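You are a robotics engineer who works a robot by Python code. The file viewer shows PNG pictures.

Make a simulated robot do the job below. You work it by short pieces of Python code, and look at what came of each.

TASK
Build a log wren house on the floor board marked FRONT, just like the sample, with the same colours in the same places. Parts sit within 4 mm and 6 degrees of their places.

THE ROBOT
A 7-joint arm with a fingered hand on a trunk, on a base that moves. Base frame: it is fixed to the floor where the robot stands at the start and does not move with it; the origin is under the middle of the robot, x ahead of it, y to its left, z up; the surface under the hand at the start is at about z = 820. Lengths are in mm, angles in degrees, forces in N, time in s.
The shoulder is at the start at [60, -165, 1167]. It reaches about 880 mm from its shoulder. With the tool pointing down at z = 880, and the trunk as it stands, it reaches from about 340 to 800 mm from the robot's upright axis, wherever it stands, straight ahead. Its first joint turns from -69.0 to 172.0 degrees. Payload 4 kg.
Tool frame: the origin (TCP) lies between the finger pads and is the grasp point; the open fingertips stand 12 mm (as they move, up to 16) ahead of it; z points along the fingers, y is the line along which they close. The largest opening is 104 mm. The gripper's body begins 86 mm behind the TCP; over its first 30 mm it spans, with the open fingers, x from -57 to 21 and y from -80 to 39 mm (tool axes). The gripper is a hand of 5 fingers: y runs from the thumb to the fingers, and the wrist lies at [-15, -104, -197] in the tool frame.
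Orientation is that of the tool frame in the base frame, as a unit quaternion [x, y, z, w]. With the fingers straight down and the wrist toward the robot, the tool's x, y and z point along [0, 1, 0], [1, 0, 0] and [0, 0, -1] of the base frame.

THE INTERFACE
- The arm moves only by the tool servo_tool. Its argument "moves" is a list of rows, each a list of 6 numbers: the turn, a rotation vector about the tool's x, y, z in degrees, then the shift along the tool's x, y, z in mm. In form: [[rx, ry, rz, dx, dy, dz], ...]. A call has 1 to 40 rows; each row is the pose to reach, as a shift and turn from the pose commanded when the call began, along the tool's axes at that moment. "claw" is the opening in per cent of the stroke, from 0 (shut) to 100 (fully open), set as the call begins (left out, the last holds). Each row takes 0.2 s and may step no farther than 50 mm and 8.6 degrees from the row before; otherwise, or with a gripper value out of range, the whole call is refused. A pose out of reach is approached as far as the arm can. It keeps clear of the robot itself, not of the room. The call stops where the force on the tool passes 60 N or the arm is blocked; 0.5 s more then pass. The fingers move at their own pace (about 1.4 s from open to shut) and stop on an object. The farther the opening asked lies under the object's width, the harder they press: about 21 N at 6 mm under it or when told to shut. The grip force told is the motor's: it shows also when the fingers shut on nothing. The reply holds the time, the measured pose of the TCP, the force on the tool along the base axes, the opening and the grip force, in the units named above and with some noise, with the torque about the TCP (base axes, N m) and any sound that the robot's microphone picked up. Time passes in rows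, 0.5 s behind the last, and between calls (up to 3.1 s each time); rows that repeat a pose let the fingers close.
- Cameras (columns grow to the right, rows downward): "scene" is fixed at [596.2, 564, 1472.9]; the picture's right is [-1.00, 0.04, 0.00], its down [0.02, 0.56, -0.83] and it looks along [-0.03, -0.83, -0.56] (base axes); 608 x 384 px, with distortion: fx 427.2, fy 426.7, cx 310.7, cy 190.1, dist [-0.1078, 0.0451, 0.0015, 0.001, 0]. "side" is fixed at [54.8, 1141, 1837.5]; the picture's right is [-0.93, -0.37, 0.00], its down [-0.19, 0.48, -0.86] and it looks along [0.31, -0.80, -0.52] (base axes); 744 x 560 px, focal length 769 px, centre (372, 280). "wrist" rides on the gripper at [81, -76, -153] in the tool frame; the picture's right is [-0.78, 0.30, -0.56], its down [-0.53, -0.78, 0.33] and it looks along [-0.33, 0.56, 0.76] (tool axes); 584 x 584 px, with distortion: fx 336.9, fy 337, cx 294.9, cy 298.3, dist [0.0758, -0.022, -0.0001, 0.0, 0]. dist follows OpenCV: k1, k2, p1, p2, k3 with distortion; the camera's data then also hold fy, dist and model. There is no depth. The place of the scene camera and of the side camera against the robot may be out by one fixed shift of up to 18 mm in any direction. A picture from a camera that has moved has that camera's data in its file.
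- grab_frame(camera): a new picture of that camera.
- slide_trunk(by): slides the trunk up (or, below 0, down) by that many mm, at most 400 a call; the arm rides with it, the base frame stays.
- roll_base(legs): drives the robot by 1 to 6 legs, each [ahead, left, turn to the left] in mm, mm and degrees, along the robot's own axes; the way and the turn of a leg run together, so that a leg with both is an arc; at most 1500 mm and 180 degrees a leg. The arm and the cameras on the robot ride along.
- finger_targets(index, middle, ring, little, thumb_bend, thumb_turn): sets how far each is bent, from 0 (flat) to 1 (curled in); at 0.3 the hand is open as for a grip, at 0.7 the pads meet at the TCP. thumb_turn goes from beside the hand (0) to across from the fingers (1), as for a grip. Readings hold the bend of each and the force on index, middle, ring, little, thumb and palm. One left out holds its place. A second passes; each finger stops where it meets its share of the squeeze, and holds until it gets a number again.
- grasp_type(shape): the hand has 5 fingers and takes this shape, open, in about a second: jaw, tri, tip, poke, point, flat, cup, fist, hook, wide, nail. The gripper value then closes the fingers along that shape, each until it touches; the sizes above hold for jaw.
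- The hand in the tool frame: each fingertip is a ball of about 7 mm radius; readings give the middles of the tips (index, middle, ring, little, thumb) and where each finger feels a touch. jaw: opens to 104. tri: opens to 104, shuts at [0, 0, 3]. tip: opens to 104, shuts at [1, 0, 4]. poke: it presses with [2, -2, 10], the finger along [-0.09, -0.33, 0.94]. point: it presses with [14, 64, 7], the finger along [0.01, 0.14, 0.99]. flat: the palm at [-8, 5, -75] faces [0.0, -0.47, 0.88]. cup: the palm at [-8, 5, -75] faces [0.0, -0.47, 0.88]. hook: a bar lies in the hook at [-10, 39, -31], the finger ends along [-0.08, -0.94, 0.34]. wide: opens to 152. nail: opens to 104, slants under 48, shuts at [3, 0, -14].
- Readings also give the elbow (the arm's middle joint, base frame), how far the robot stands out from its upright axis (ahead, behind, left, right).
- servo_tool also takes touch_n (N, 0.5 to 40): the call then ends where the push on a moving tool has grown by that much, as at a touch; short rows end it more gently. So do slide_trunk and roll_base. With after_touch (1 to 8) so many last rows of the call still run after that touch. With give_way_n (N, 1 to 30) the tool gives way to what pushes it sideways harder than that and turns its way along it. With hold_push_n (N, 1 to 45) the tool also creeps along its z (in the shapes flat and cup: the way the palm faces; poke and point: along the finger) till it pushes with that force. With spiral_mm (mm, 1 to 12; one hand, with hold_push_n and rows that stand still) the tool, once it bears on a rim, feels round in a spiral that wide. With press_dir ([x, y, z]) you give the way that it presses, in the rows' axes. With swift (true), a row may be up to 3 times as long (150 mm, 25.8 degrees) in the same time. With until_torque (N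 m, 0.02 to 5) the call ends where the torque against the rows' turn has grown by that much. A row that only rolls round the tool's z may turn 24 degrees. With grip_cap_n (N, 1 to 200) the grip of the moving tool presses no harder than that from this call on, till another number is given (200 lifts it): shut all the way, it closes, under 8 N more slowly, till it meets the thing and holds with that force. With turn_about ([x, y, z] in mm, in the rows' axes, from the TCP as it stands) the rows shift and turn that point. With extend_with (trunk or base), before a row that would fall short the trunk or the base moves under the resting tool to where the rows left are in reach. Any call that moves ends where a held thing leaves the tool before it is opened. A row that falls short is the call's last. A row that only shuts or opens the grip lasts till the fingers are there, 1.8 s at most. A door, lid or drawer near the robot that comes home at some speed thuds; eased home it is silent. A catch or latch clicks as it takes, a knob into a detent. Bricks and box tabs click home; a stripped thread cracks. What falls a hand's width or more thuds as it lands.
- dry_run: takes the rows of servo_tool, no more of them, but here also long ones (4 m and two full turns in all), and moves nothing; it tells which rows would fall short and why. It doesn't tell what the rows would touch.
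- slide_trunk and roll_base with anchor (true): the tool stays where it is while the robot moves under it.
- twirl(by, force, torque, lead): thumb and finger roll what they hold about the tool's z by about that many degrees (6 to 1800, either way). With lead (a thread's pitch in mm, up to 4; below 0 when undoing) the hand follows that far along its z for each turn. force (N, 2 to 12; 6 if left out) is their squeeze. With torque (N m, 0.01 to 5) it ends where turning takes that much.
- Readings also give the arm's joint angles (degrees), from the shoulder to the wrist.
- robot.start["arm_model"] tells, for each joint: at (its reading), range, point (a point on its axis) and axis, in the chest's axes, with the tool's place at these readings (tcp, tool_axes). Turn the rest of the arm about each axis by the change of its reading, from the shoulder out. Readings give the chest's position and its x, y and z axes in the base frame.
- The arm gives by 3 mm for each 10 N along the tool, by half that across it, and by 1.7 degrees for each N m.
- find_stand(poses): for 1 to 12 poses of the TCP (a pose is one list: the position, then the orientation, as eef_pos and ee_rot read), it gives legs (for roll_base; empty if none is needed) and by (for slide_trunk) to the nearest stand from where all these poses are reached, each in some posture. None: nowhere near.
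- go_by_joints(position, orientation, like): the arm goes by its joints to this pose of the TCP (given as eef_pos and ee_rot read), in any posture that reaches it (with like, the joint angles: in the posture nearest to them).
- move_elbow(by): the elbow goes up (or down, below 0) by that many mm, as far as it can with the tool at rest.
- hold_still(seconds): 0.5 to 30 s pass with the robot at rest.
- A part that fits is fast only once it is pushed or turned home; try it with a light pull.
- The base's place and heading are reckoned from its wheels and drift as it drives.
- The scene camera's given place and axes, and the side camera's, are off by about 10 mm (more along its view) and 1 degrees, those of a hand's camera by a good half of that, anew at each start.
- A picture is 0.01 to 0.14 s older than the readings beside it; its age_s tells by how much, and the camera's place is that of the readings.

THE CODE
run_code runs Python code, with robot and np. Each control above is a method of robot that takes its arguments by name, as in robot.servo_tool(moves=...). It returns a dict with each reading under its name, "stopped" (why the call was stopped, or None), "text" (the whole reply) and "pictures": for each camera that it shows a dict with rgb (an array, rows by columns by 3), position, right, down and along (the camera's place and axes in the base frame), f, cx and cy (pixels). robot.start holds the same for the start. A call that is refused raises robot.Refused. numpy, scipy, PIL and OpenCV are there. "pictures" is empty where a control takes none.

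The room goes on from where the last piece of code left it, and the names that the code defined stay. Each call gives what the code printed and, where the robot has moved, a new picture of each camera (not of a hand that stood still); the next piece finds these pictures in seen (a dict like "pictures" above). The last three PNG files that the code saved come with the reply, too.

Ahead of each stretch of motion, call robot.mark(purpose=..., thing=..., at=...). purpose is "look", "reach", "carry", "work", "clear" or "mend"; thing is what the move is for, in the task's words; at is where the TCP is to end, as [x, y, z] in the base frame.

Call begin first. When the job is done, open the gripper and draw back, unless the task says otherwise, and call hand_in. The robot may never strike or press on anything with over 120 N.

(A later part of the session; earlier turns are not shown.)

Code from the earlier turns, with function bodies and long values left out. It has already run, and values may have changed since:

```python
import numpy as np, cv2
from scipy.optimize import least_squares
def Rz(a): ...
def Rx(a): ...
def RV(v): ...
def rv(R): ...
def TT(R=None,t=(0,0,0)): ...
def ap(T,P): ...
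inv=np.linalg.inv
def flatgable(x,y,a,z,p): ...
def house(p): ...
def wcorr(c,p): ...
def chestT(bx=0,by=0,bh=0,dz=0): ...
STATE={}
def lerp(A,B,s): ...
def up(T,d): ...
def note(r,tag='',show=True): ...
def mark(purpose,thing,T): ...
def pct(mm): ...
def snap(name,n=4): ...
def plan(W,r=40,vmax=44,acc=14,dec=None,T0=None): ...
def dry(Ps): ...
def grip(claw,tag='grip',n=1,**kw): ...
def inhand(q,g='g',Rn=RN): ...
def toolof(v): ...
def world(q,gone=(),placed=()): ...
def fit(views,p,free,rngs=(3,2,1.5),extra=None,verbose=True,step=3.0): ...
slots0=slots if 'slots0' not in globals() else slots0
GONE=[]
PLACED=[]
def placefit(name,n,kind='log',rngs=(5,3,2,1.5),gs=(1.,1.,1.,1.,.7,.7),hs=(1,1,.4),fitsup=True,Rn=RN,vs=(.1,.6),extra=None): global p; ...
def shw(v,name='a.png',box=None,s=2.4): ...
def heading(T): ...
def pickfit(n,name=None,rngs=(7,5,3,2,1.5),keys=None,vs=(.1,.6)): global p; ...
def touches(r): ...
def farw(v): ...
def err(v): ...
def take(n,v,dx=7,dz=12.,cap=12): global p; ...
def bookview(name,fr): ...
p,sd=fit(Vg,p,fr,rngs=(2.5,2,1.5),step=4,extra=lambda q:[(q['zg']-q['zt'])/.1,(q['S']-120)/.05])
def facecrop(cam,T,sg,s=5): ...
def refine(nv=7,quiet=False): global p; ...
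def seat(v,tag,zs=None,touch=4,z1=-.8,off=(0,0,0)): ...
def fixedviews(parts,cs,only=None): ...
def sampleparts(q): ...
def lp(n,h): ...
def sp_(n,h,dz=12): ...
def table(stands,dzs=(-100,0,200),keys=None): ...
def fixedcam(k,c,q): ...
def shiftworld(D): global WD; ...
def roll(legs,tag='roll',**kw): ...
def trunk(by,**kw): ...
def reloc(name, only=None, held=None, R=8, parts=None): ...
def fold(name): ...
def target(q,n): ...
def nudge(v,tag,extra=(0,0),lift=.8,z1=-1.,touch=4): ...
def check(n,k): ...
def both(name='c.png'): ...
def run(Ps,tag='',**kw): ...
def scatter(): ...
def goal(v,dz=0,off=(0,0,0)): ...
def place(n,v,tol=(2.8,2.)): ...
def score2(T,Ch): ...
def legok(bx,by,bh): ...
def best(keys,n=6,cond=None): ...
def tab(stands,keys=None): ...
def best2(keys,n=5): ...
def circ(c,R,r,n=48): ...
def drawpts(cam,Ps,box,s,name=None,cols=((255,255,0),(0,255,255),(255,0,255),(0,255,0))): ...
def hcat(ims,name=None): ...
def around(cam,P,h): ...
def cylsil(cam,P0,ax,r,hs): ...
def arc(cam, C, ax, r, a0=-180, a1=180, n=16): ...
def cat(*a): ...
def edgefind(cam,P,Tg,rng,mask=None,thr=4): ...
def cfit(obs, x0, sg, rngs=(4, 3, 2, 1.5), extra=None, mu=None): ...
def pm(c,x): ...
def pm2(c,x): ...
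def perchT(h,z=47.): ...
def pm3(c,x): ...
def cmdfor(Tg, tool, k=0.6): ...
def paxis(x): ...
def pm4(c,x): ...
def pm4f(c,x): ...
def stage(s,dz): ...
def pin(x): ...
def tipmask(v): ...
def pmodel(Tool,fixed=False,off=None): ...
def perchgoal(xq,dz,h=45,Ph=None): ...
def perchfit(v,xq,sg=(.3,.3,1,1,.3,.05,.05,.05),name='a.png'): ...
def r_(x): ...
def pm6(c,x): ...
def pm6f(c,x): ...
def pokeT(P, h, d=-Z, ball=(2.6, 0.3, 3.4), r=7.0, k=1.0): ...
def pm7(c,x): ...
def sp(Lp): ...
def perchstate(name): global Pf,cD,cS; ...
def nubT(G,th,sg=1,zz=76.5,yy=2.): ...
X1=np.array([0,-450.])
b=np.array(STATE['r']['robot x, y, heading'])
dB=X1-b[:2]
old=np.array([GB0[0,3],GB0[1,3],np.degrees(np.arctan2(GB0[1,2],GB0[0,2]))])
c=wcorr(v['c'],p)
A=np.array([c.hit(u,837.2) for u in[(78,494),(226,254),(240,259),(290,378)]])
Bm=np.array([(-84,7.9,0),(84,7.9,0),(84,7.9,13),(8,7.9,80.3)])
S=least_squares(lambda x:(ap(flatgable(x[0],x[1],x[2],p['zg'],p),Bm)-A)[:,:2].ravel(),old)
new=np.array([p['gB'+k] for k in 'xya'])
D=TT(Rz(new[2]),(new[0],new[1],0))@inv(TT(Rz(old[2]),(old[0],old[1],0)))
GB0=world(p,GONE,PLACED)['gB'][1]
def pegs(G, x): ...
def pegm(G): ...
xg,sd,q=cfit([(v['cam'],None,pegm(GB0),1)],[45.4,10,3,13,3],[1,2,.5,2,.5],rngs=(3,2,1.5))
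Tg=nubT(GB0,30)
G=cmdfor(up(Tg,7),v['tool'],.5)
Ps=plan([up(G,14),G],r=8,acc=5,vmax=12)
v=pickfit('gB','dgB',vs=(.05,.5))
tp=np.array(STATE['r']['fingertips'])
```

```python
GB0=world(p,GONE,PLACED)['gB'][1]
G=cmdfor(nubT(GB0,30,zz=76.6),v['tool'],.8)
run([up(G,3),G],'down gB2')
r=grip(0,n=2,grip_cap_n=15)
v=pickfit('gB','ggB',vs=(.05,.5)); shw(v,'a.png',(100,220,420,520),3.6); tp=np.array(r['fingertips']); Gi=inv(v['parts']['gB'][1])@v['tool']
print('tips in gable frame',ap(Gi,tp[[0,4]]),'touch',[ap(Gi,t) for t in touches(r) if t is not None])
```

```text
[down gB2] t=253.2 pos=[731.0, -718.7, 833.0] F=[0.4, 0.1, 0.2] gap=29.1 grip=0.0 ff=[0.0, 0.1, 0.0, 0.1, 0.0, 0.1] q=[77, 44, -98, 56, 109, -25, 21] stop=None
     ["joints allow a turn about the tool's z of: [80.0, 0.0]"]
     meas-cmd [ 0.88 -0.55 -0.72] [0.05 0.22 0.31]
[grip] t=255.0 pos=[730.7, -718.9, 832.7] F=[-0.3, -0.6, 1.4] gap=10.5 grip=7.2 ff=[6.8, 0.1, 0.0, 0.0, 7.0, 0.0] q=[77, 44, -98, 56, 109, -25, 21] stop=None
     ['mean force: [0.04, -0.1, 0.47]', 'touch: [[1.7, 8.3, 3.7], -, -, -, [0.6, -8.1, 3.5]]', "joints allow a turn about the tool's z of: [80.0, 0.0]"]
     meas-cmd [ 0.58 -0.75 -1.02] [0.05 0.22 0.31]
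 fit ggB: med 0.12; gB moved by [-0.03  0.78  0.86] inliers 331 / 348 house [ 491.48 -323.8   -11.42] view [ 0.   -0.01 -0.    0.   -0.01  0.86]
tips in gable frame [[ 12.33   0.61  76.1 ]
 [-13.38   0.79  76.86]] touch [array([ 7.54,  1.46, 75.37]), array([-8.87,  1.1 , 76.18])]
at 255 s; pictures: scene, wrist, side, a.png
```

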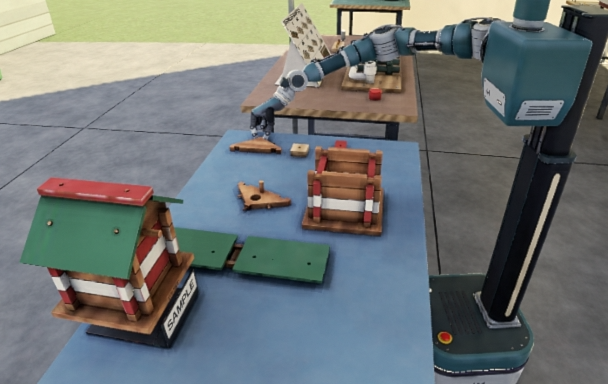

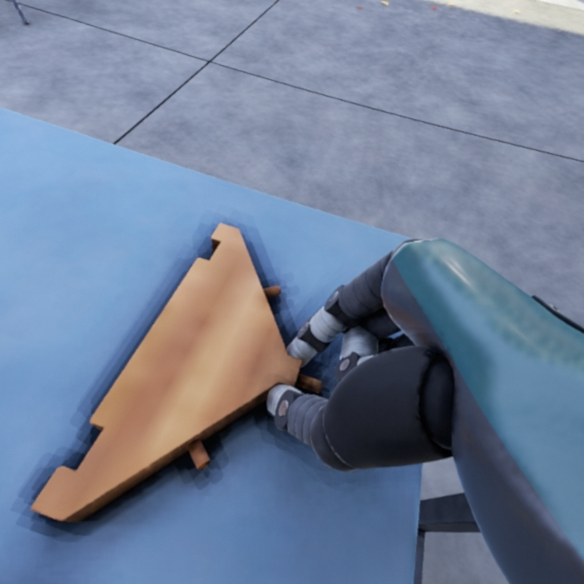

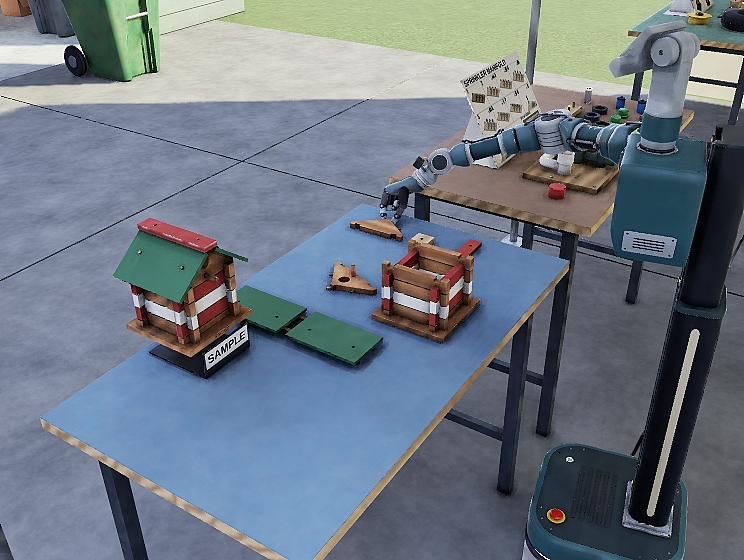

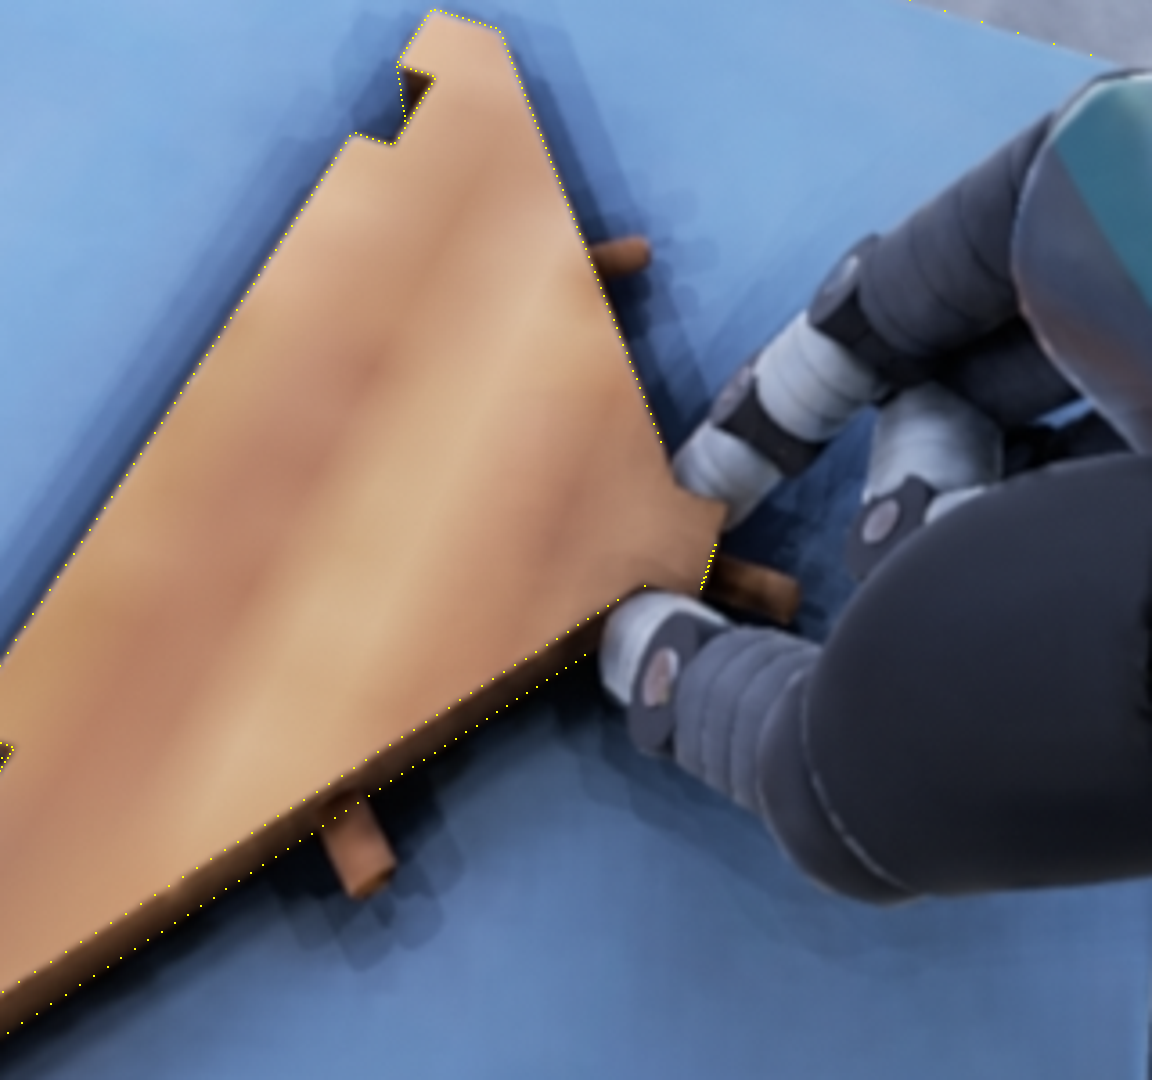

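```python
GB0=v['parts']['gB'][1].copy(); HG=inv(v['tool'])@GB0   # gable in the tool frame
def arcpos(G,a):   # place of the pinch when the gable is tipped up by a about its lower base edge
    R=G@TT(None,(0,-7.9,0))@TT(Rx(-a))@TT(None,(0,7.9,0)); return ap(R,(0,1.3,76))-ap(G,(0,1.3,76))
print(arcpos(GB0,35))
C=STATE['cmd'].copy(); mark('carry','back gable',nubT(house(p)@slots0(p)['GB'][1],30))
r=run([up(C,arcpos(GB0,a)) for a in(3,9,17,25,31,35)],'raise gB'); GONE.append('gB')
PIN=np.array([0,1.3,76.])
def gabfit(name,kind,H0,tries=(0,),sig=(3,3,3,1.5,1.5,1.5),rngs=(8,5,3,2,1.5),v=None):
    # pose of the held gable in the tool frame; tries: hinge angles to start from
    v=v or snap(name); c=wcorr(v['c'],p); Tl=toolof(v); best=None
    for a in tries:
        H1=H0@TT(None,PIN)@TT(Rx(-a))@TT(None,-PIN); Hq=lambda q:H1@TT(None,PIN)@TT(RV([q['u0'],q['u1'],q['u2']]),(q['u3'],q['u4'],q['u5']))@TT(None,-PIN)
        q,sd=fit([dict(cam=lambda q:c,parts=lambda q:{'held':(kind,Tl@Hq(q))},mask=v['mask'])],dict(p,**{f'u{j}':0. for j in range(6)}),{f'u{j}':(0,sig[j]) for j in range(6)},rngs=rngs,verbose=False,step=3)
        if best is None or sd['inl']>best[1]['inl']: best=(Hq(q),sd)
    H,sd=best; D=TT(None,-PIN)@inv(H0)@H@TT(None,PIN); print(' in hand: turned',rv(D[:3,:3]),'slid',D[:3,3],'inl',sd['inl'],'/',sd['n'],'med',round(sd['med'],2))
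    v.update(cam=c,tool=Tl,parts={'held':(kind,Tl@H)}); return H,v
H1,v=gabfit('rgB','gable',HG,tries=(0,8,16,24,32)); shw(v,'a.png',(0,150,420,584),2.6); print(ap(v['parts']['held'][1],[(-84,-7.9,0),(84,-7.9,0)]))
```

```text
[ 3.53 18.69 41.93]
[raise gB] t=256.6 pos=[732.3, -700.6, 875.3] F=[0.1, 0.7, -0.5] gap=10.5 grip=7.1 ff=[6.5, 0.0, 0.0, 0.1, 6.6, 0.1] q=[84, 45, -104, 62, 105, -26, 30] stop=None
     ['touch: [[1.0, 7.9, 4.0], -, -, -, [0.3, -8.4, 3.5]]', "joints allow a turn about the tool's z of: [80.0, 0.0]"]
     meas-cmd [-1.35 -1.15 -0.34] [0.03 0.21 0.4 ]
 in hand: turned [-34.1    0.61   0.32] slid [-0.1  -0.81  0.45] inl 273 / 289 med 0.14
[[ 660.81 -625.87  820.58]
 [ 826.25 -655.08  820.96]]
at 257 s; pictures: scene, wrist, side, a.png
```

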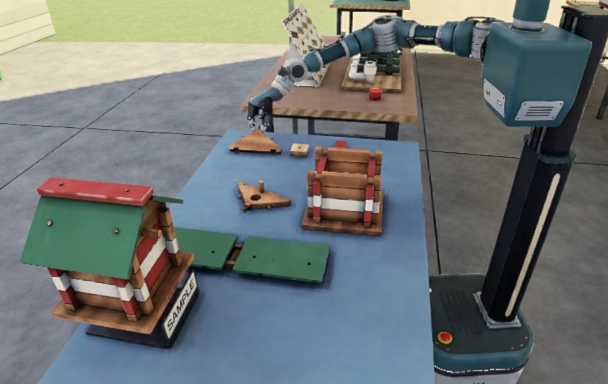

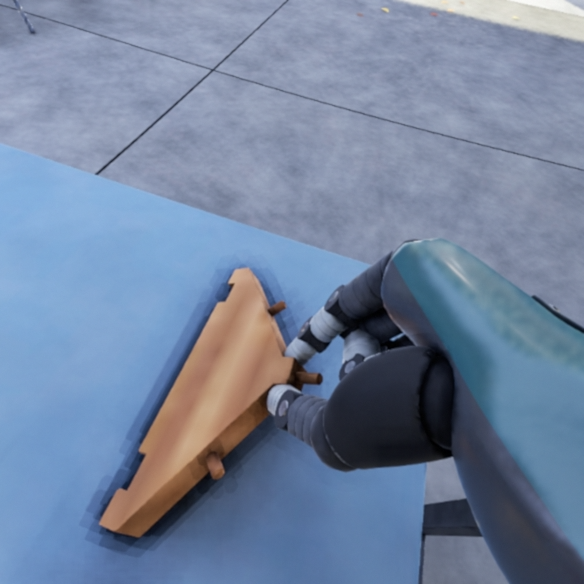

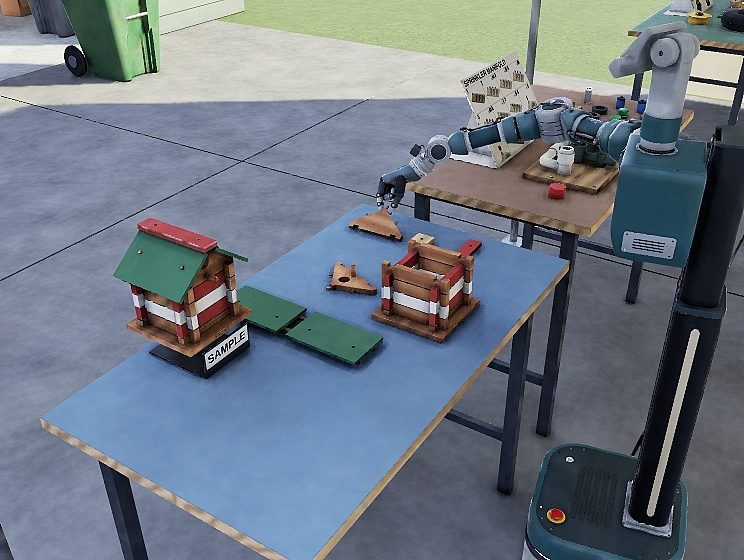

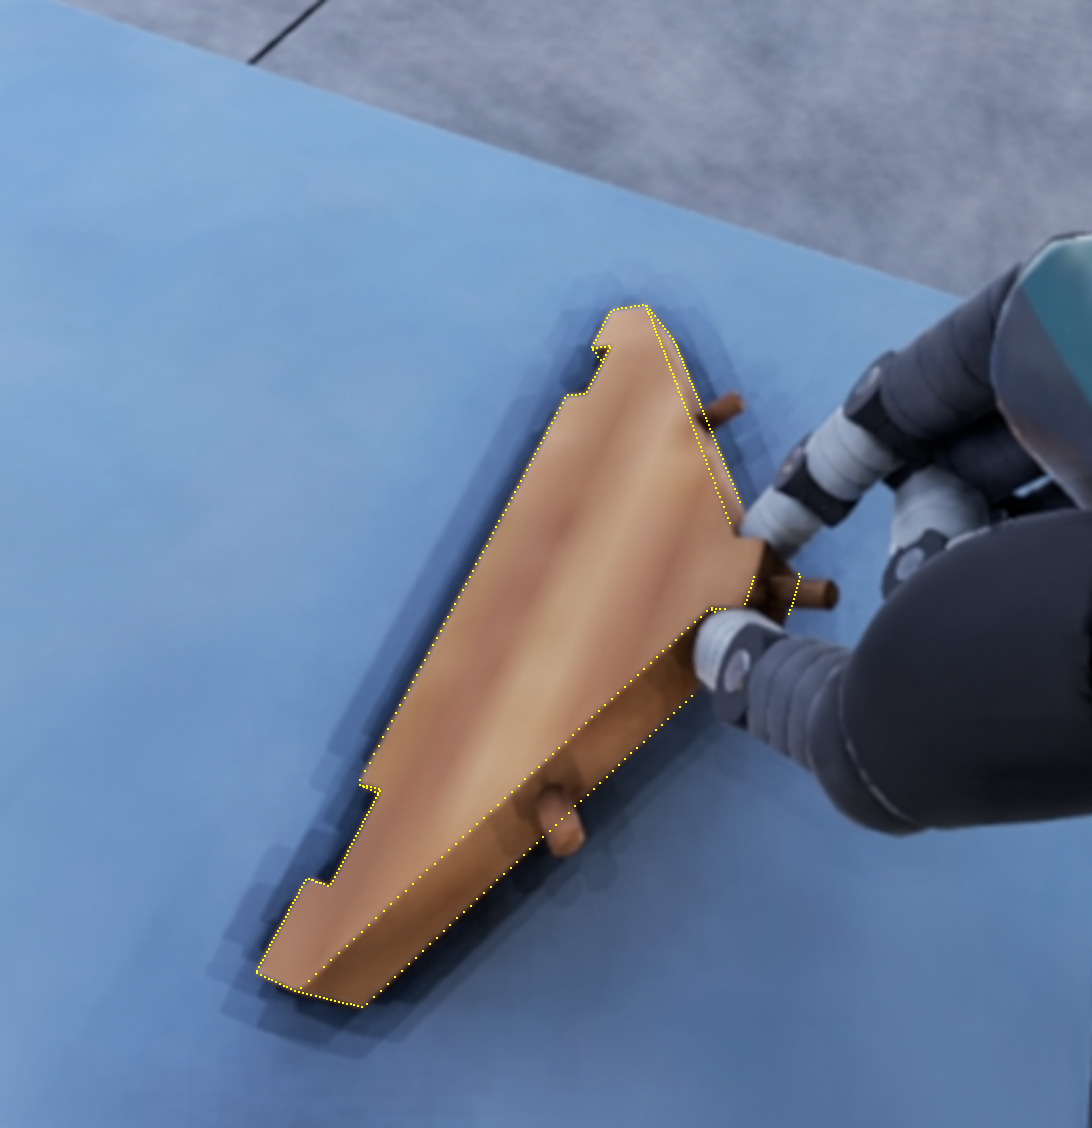

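```python
Gn=v['parts']['held'][1]; a0=np.degrees(np.arcsin(Gn[2,2])); print('tipped',a0)
K=STATE['cmd']@inv(v['tool'])
def tipped(a): return K@Gn@TT(None,(0,-7.9,0))@TT(Rx(-(a-a0)))@TT(None,(0,7.9,0))@inv(H1)
def flip(T,G): return min([T,T@TT(Rz(180))],key=lambda A:np.linalg.norm(rv(A[:3,:3]@G[:3,:3].T)))
Gt=house(p)@target(p,'GB'); Tp=Gt@inv(H1); Th=up(Tp,21); U=tipped(90); zc=Tp[2,3]+45
print('lean',np.degrees(np.arccos(-Tp[2,2])),heading(Tp),[round(score2(T,chestT(-3,-454,0,0))[0]) for T in(U,Tp,Th,up(Tp,45))])
Mid=lerp(U,Th,.42); Mid[2,3]=zc; A=up(lerp(U,Th,.03),40)
W=[tipped(a) for a in np.linspace(a0,90,7)[1:]]+[A,Mid,up(Tp,45),Th]
Ps=plan(W,r=[4]*5+[5,40,60,22],vmax=36,acc=10,dec=8); d=dry(Ps); print(len(Ps),d[:300])
Ki=inv(K); print([np.round(ap(Ki@P@H1,[(-84,0,0),(84,0,0)]).ravel()).astype(int).tolist() for P in Ps])
```

```text
tipped 34.26202623545938
lean 25.842104493202886 77.63999514003227 [41, 41, 42, 43]
28 every row is in reach
fingertips at the last pose, as now bent (base frame): [[549.0, -325.0, 1043.0], [528.0, -337.0, 1103.0], [538.0, -342.0, 1116.0], [547.0, -345.0, 1126.0], [544.0, -350.0, 1044.0]]
[[662, -621, 827, 827, -651, 827], [662, -621, 827, 827, -650, 827], [662, -621, 826, 827, -650, 827], [662, -620, 826, 827, -649, 826], [662, -619, 825, 827, -649, 825], [662, -619, 824, 827, -648, 825], [662, -619, 823, 828, -648, 824], [662, -618, 823, 828, -648, 823], [662, -618, 822, 828, -647, 822], [662, -618, 821, 828, -647, 821], [660, -616, 838, 826, -642, 838], [651, -609, 870, 818, -625, 870], [637, -598, 895, 805, -596, 895], [624, -587, 918, 791, -566, 918], [612, -575, 941, 776, -536, 941], [601, -563, 963, 759, -507, 963], [591, -551, 979, 742, -477, 980], [581, -538, 989, 724, -449, 989], [573, -524, 992, 704, -420, 993], [565, -510,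 992, 684, -392, 993], [558, -496, 993, 663, -365, 993], [551, -480, 993, 642, -339, 993], [545, -464, 993, 620, -313, 993], [539, -446, 993, 597, -289, 993], [535, -432, 993, 579, -270, 993], [532, -421, 986, 566, -257, 986], [531, -419, 974, 564, -254, 974], [531, -419, 969, 564, -254, 969]]
at 257 s; pictures: scene, wrist, side
```

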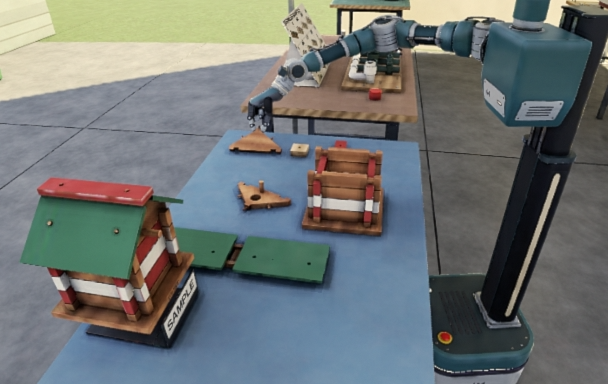

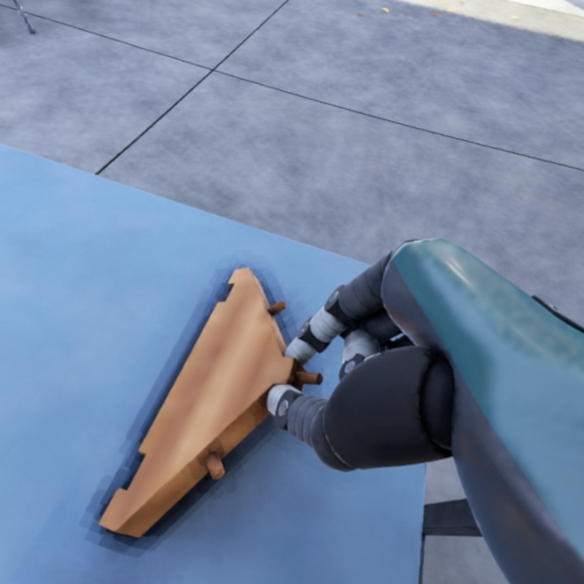

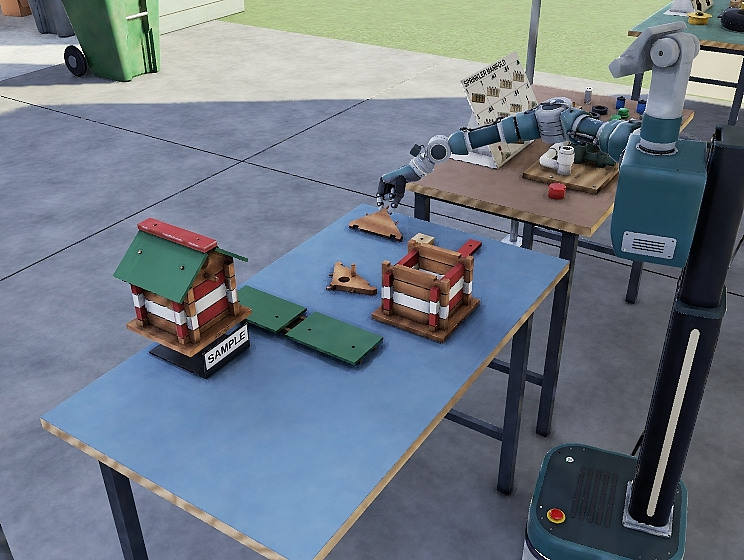

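```python
W=[up(tipped(a),1.5*i/6) for i,a in enumerate(np.linspace(a0,90,7)[1:],1)]+[A,Mid,up(Tp,45),up(Tp,23)]
Ps=plan(W,r=[4]*5+[5,40,60,22],vmax=36,acc=10,dec=8)
run(Ps,'hover GB')
H2,v=gabfit('hGB','gable',H1,tries=(0,5,-5,10))
def setg(H): 
    for j in range(6): p[f'g{j}']=0.
    p['g3'],p['g4'],p['g5']=H[:3,3]; return H[:3,:3]
Rn=setg(H2); print(np.allclose(inhand(p,'g',Rn),H2))
v=placefit('hGB','GB','gable',rngs=(5,3,2,1.5),hs=(1.5,1.5,.3),Rn=Rn,gs=(.7,.5,.5,.7,.7,.7)); shw(v,'a.png',None,2.4)
```

```text
[hover GB] t=263.1 pos=[545.8, -337.2, 1048.8] F=[-0.1, -0.8, -0.1] gap=11.6 grip=6.7 ff=[6.1, 0.1, 0.0, 0.0, 6.1, 0.1] q=[112, 21, -106, 103, 78, -41, 7] stop=None
     ['touch: [[1.0, 9.0, 3.6], -, -, -, [0.7, -8.1, 3.1]]', "joints allow a turn about the tool's z of: [160.0, -170.0]"]
     meas-cmd [-1.51 -1.29 -1.46] [ 0.23 -0.12  0.19]
 in hand: turned [ 6.33 -0.19 -1.79] slid [-0.11  0.62 -0.52] inl 258 / 297 med 0.18
True
 fit hGB: med 0.26 n 1324 house-inl 0.73; g [-0.   -0.03  0.   40.3  -0.75 69.2 ] house [ 491.42 -323.47  -11.39] view [-0.16 -0.04 -0.14  0.66 -0.97 -0.46]
   part - target (house frame): pos [-10.36  -3.11  22.51] rot [ 0.38  6.28 -1.85]
at 263 s; pictures: scene, wrist, side, a.png
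```

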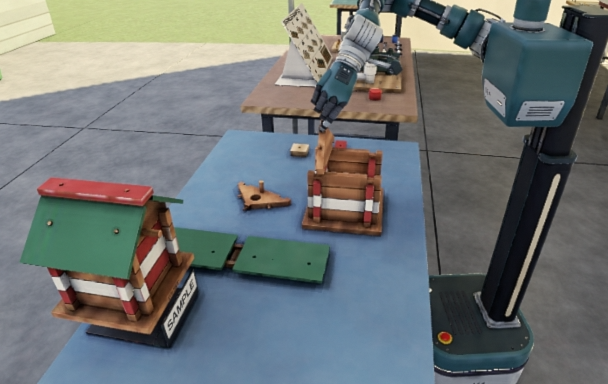

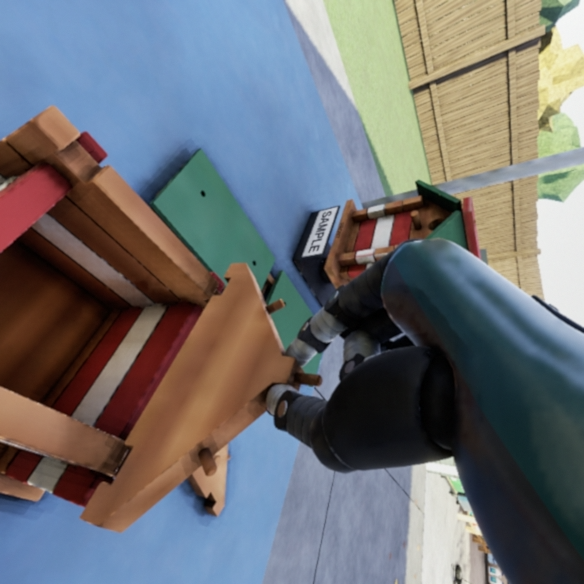

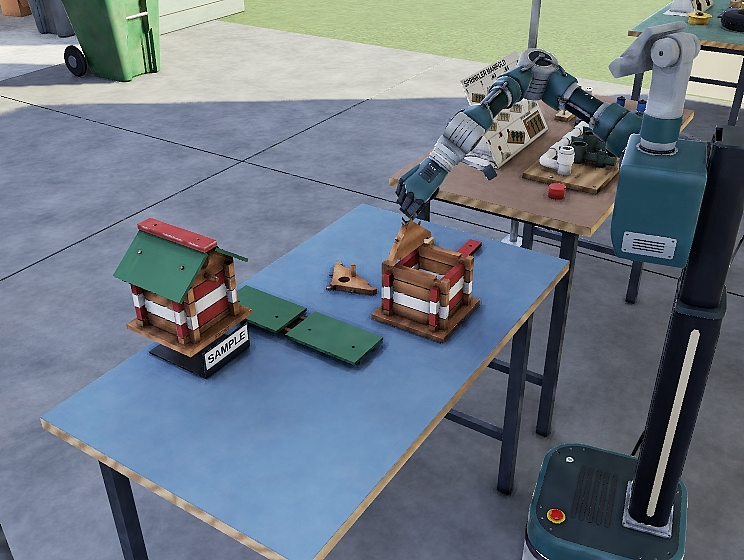

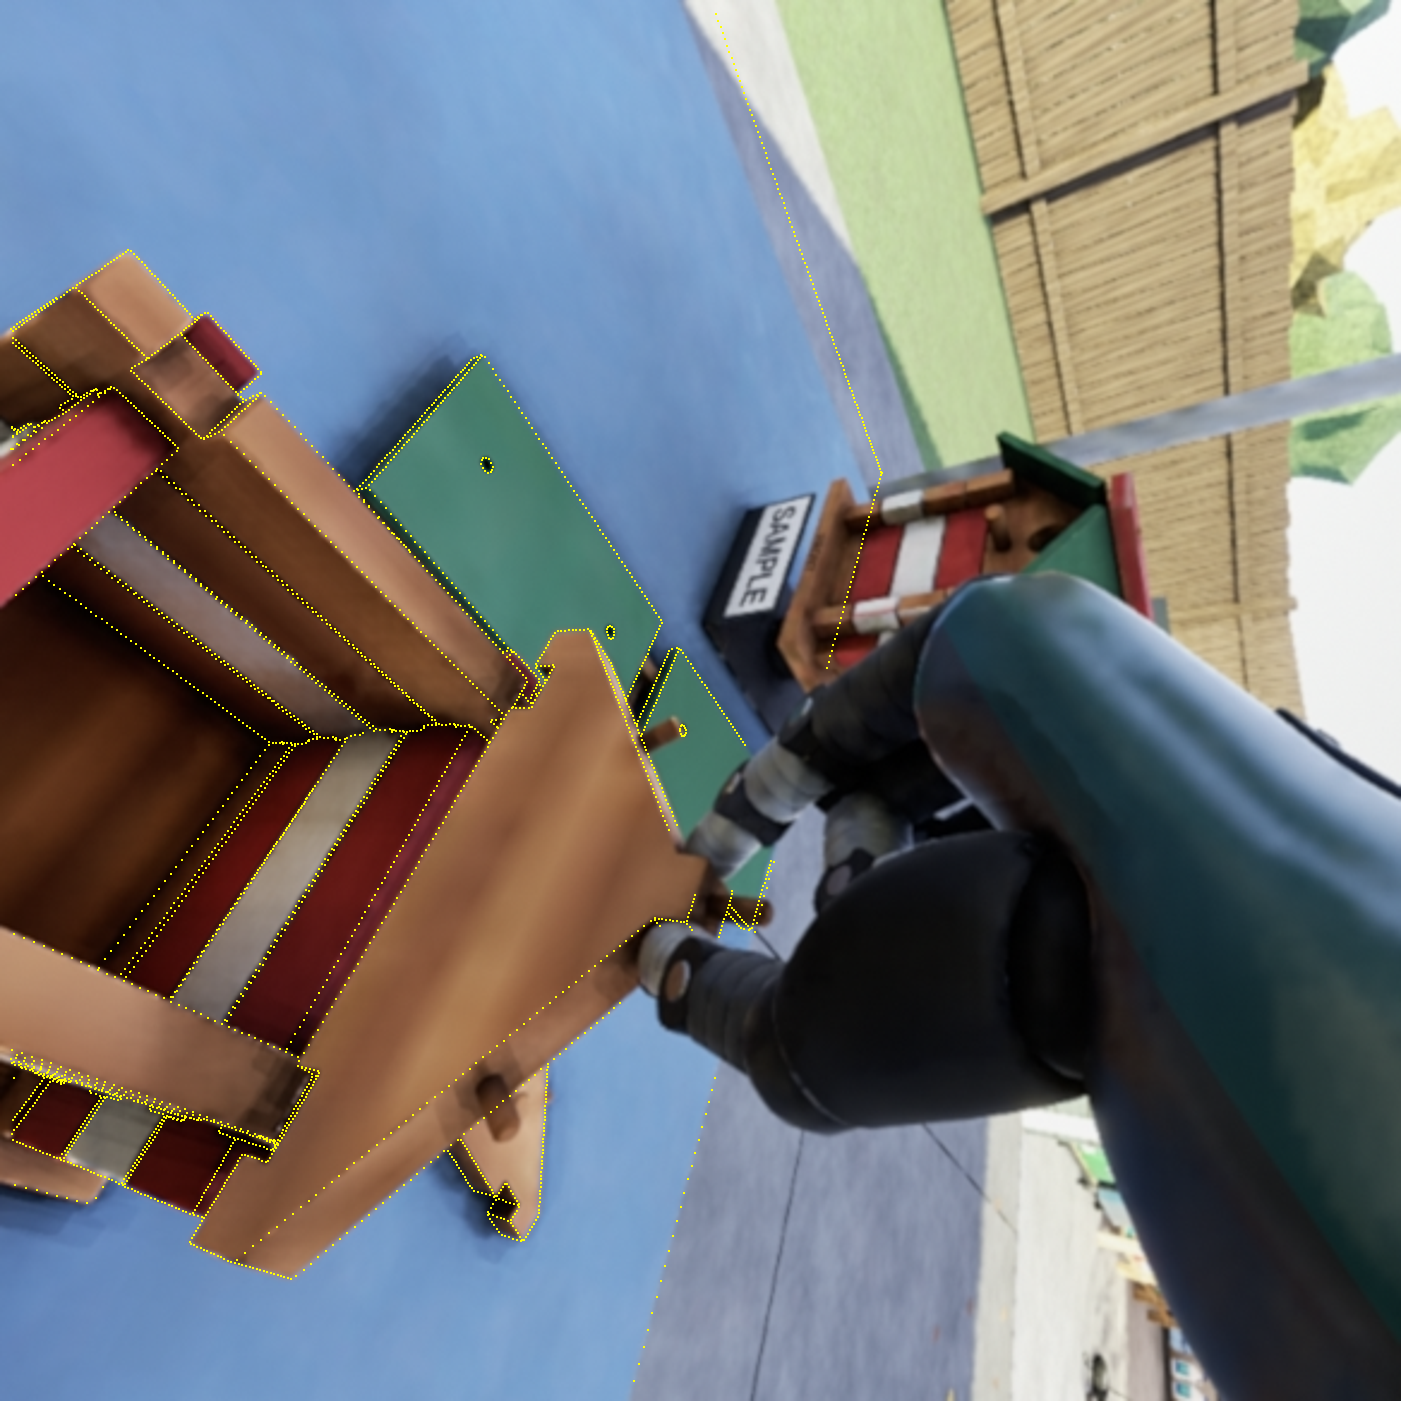

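```python
def gabview(name,slot,kind,H0,tries=(0,)):
    global Rn
    H,v=gabfit(name,kind,H0,tries=tries,rngs=(5,3,2,1.5)); Rn=setg(H)
    v=placefit(name,slot,kind,rngs=(4,3,2,1.5),hs=(.4,.4,.12),Rn=Rn,gs=(.7,.5,.5,.7,.7,.7)); v['H']=inhand(p,'g',Rn); return v
run(plan([goal(v,17.5)],acc=9),'align GB')
v=gabview('aGB','GB','gable',inhand(p,'g',Rn),(0,3,-3)); shw(v,'a.png',(0,90,400,560),2.8)
```

```text
[align GB] t=264.4 pos=[547.2, -333.8, 1044.6] F=[0.4, -0.5, 0.7] gap=11.6 grip=7.2 ff=[6.0, 0.0, 0.0, 0.1, 6.1, 0.1] q=[113, 21, -108, 106, 68, -40, 11] stop=None
     ['touch: [[0.8, 8.0, 3.9], -, -, -, [0.8, -8.4, 3.1]]', "joints allow a turn about the tool's z of: [160.0, -170.0]"]
     meas-cmd [-2.04 -1.15 -0.83] [ 0.32 -0.05  0.42]
 in hand: turned [ 1.2  -0.04 -0.04] slid [-0.01  0.15  0.06] inl 270 / 296 med 0.16
 fit aGB: med 0.23 n 1212 house-inl 0.69; g [ 0.08  0.03  0.01 41.76 -0.68 68.17] house [ 491.43 -323.62  -11.39] view [-0.09 -0.11 -0.05  0.36 -0.25  1.31]
   part - target (house frame): pos [-1.02 -0.72 16.82] rot [-0.13  1.18  0.2 ]
at 264 s; pictures: scene, wrist, side, a.png
```

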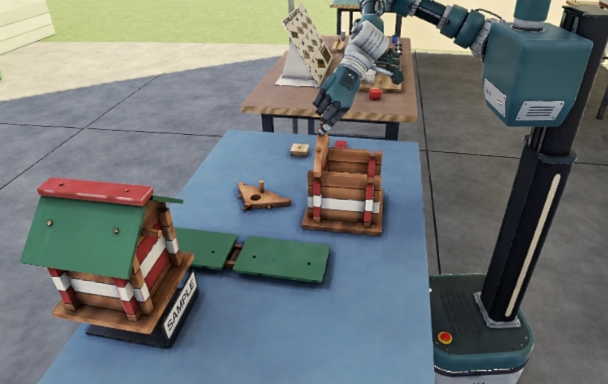

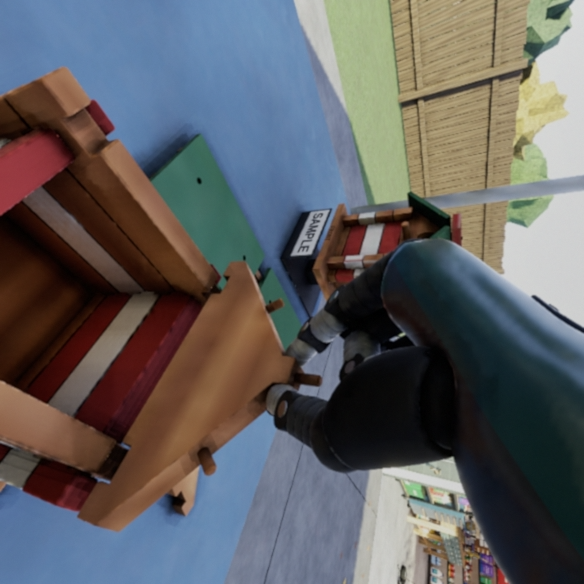

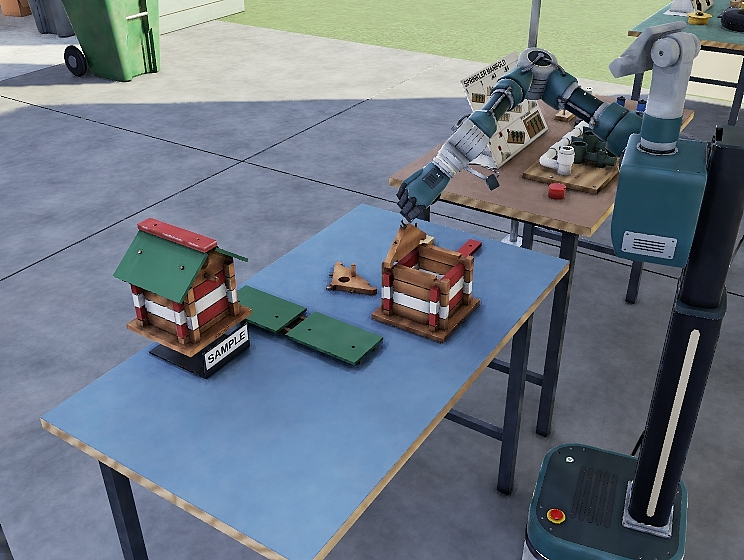

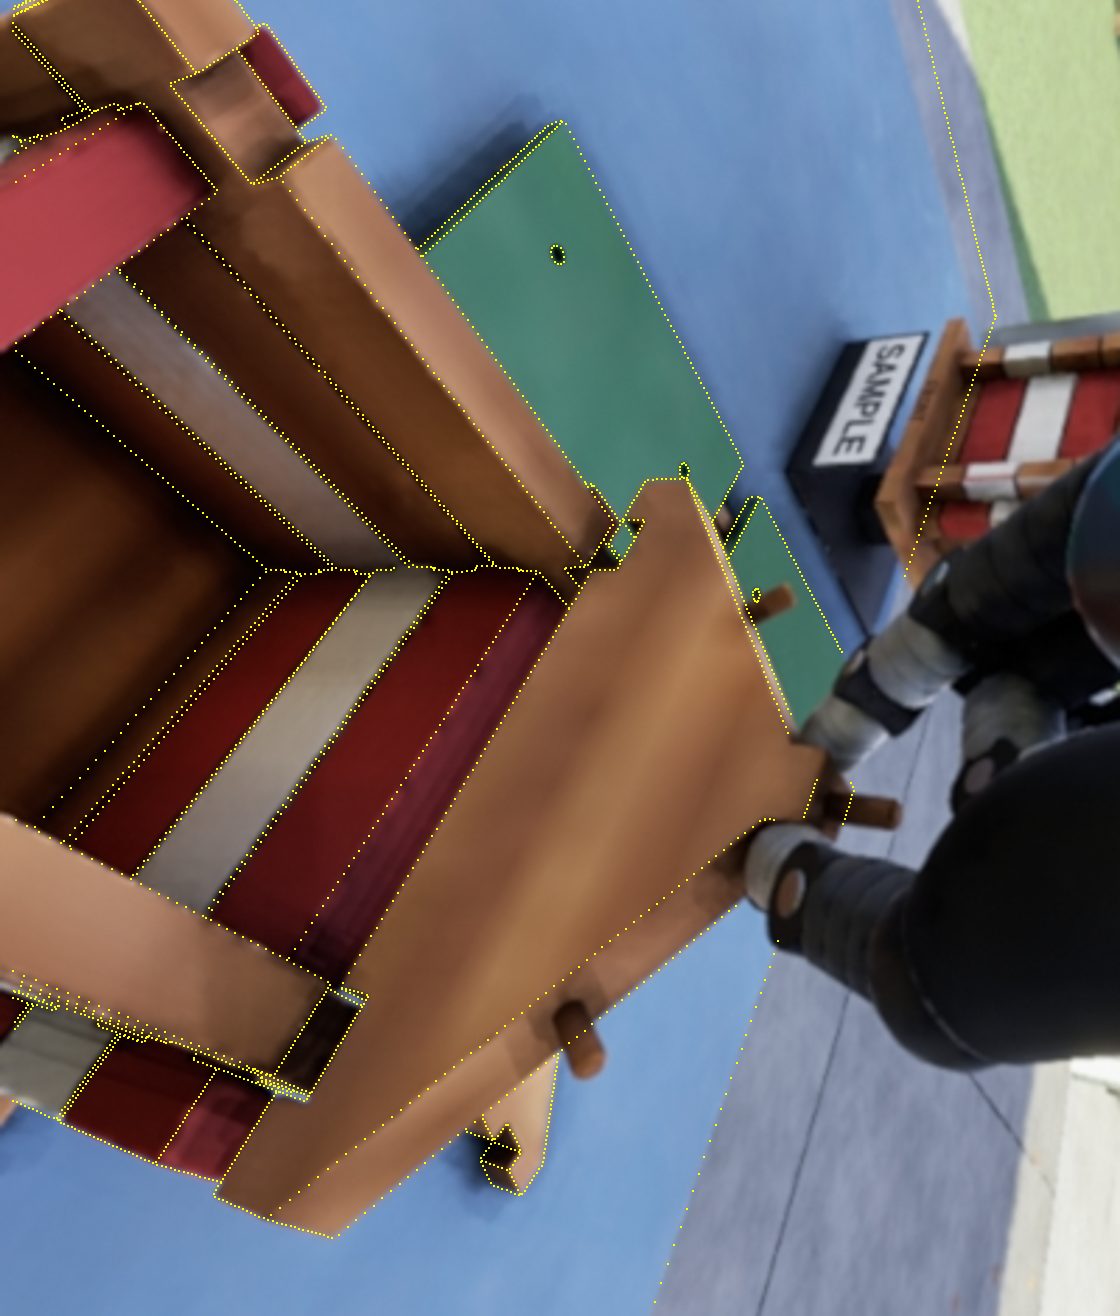

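```python
def lower(v,tag,extra=(0,0),z1=-.8,touch=3,step=3.,fixroll=True):
    e,a=err(v); Tl=v['parts']['held'][1]; c=Tl[:3,3]; Rh=house(p)[:3,:3]
    def G(dz):
        d=Rh@np.array([-e[0]+extra[0],-e[1]+extra[1],dz-e[2]]); D=TT(None,c+d)@TT(Rh@RV([-a[0]*fixroll,0,-a[2]])@Rh.T)@TT(None,-c)
        return STATE['cmd']@inv(v['tool'])@D@v['tool']
    z0=e[2]-.3; zs=[z0]+list(np.linspace(z0,z1,int(np.ceil((z0-z1)/step))+1)[1:])
    return run([G(z) for z in zs],tag,touch_n=touch)
lower(v,'seat GB',extra=(.1,-.1))
v=gabview('sGB','GB','gable',v['H'],(0,2,-2)); shw(v,'a.png',(0,60,400,560),2.6); both()
```

```text
[seat GB] t=266.2 pos=[548.6, -333.2, 1027.1] F=[-0.2, 0.0, 0.7] gap=10.2 grip=6.0 ff=[5.9, 0.0, 0.1, 0.1, 6.2, 0.0] q=[111, 20, -108, 106, 65, -40, 13] stop=None
     ['touch: [[0.7, 8.1, 4.3], -, -, -, [0.8, -7.8, 3.6]]', "joints allow a turn about the tool's z of: [160.0, -170.0]"]
     meas-cmd [-1.79 -0.75 -0.71] [ 0.1  -0.01  0.12]
 in hand: turned [0.25 0.11 0.56] slid [-0.06 -0.   -0.06] inl 244 / 293 med 0.17
 fit sGB: med 0.22 n 1090 house-inl 0.69; g [ 0.05  0.09  0.09 42.13 -0.9  68.  ] house [ 491.06 -323.36  -11.37] view [-0.09 -0.1  -0.13  1.22 -0.91  1.12]
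   part - target (house frame): pos [-0.24 -0.59  0.05] rot [-0.24  1.52  0.12]
at 266 s; pictures: scene, wrist, side, a.png, c.png
```

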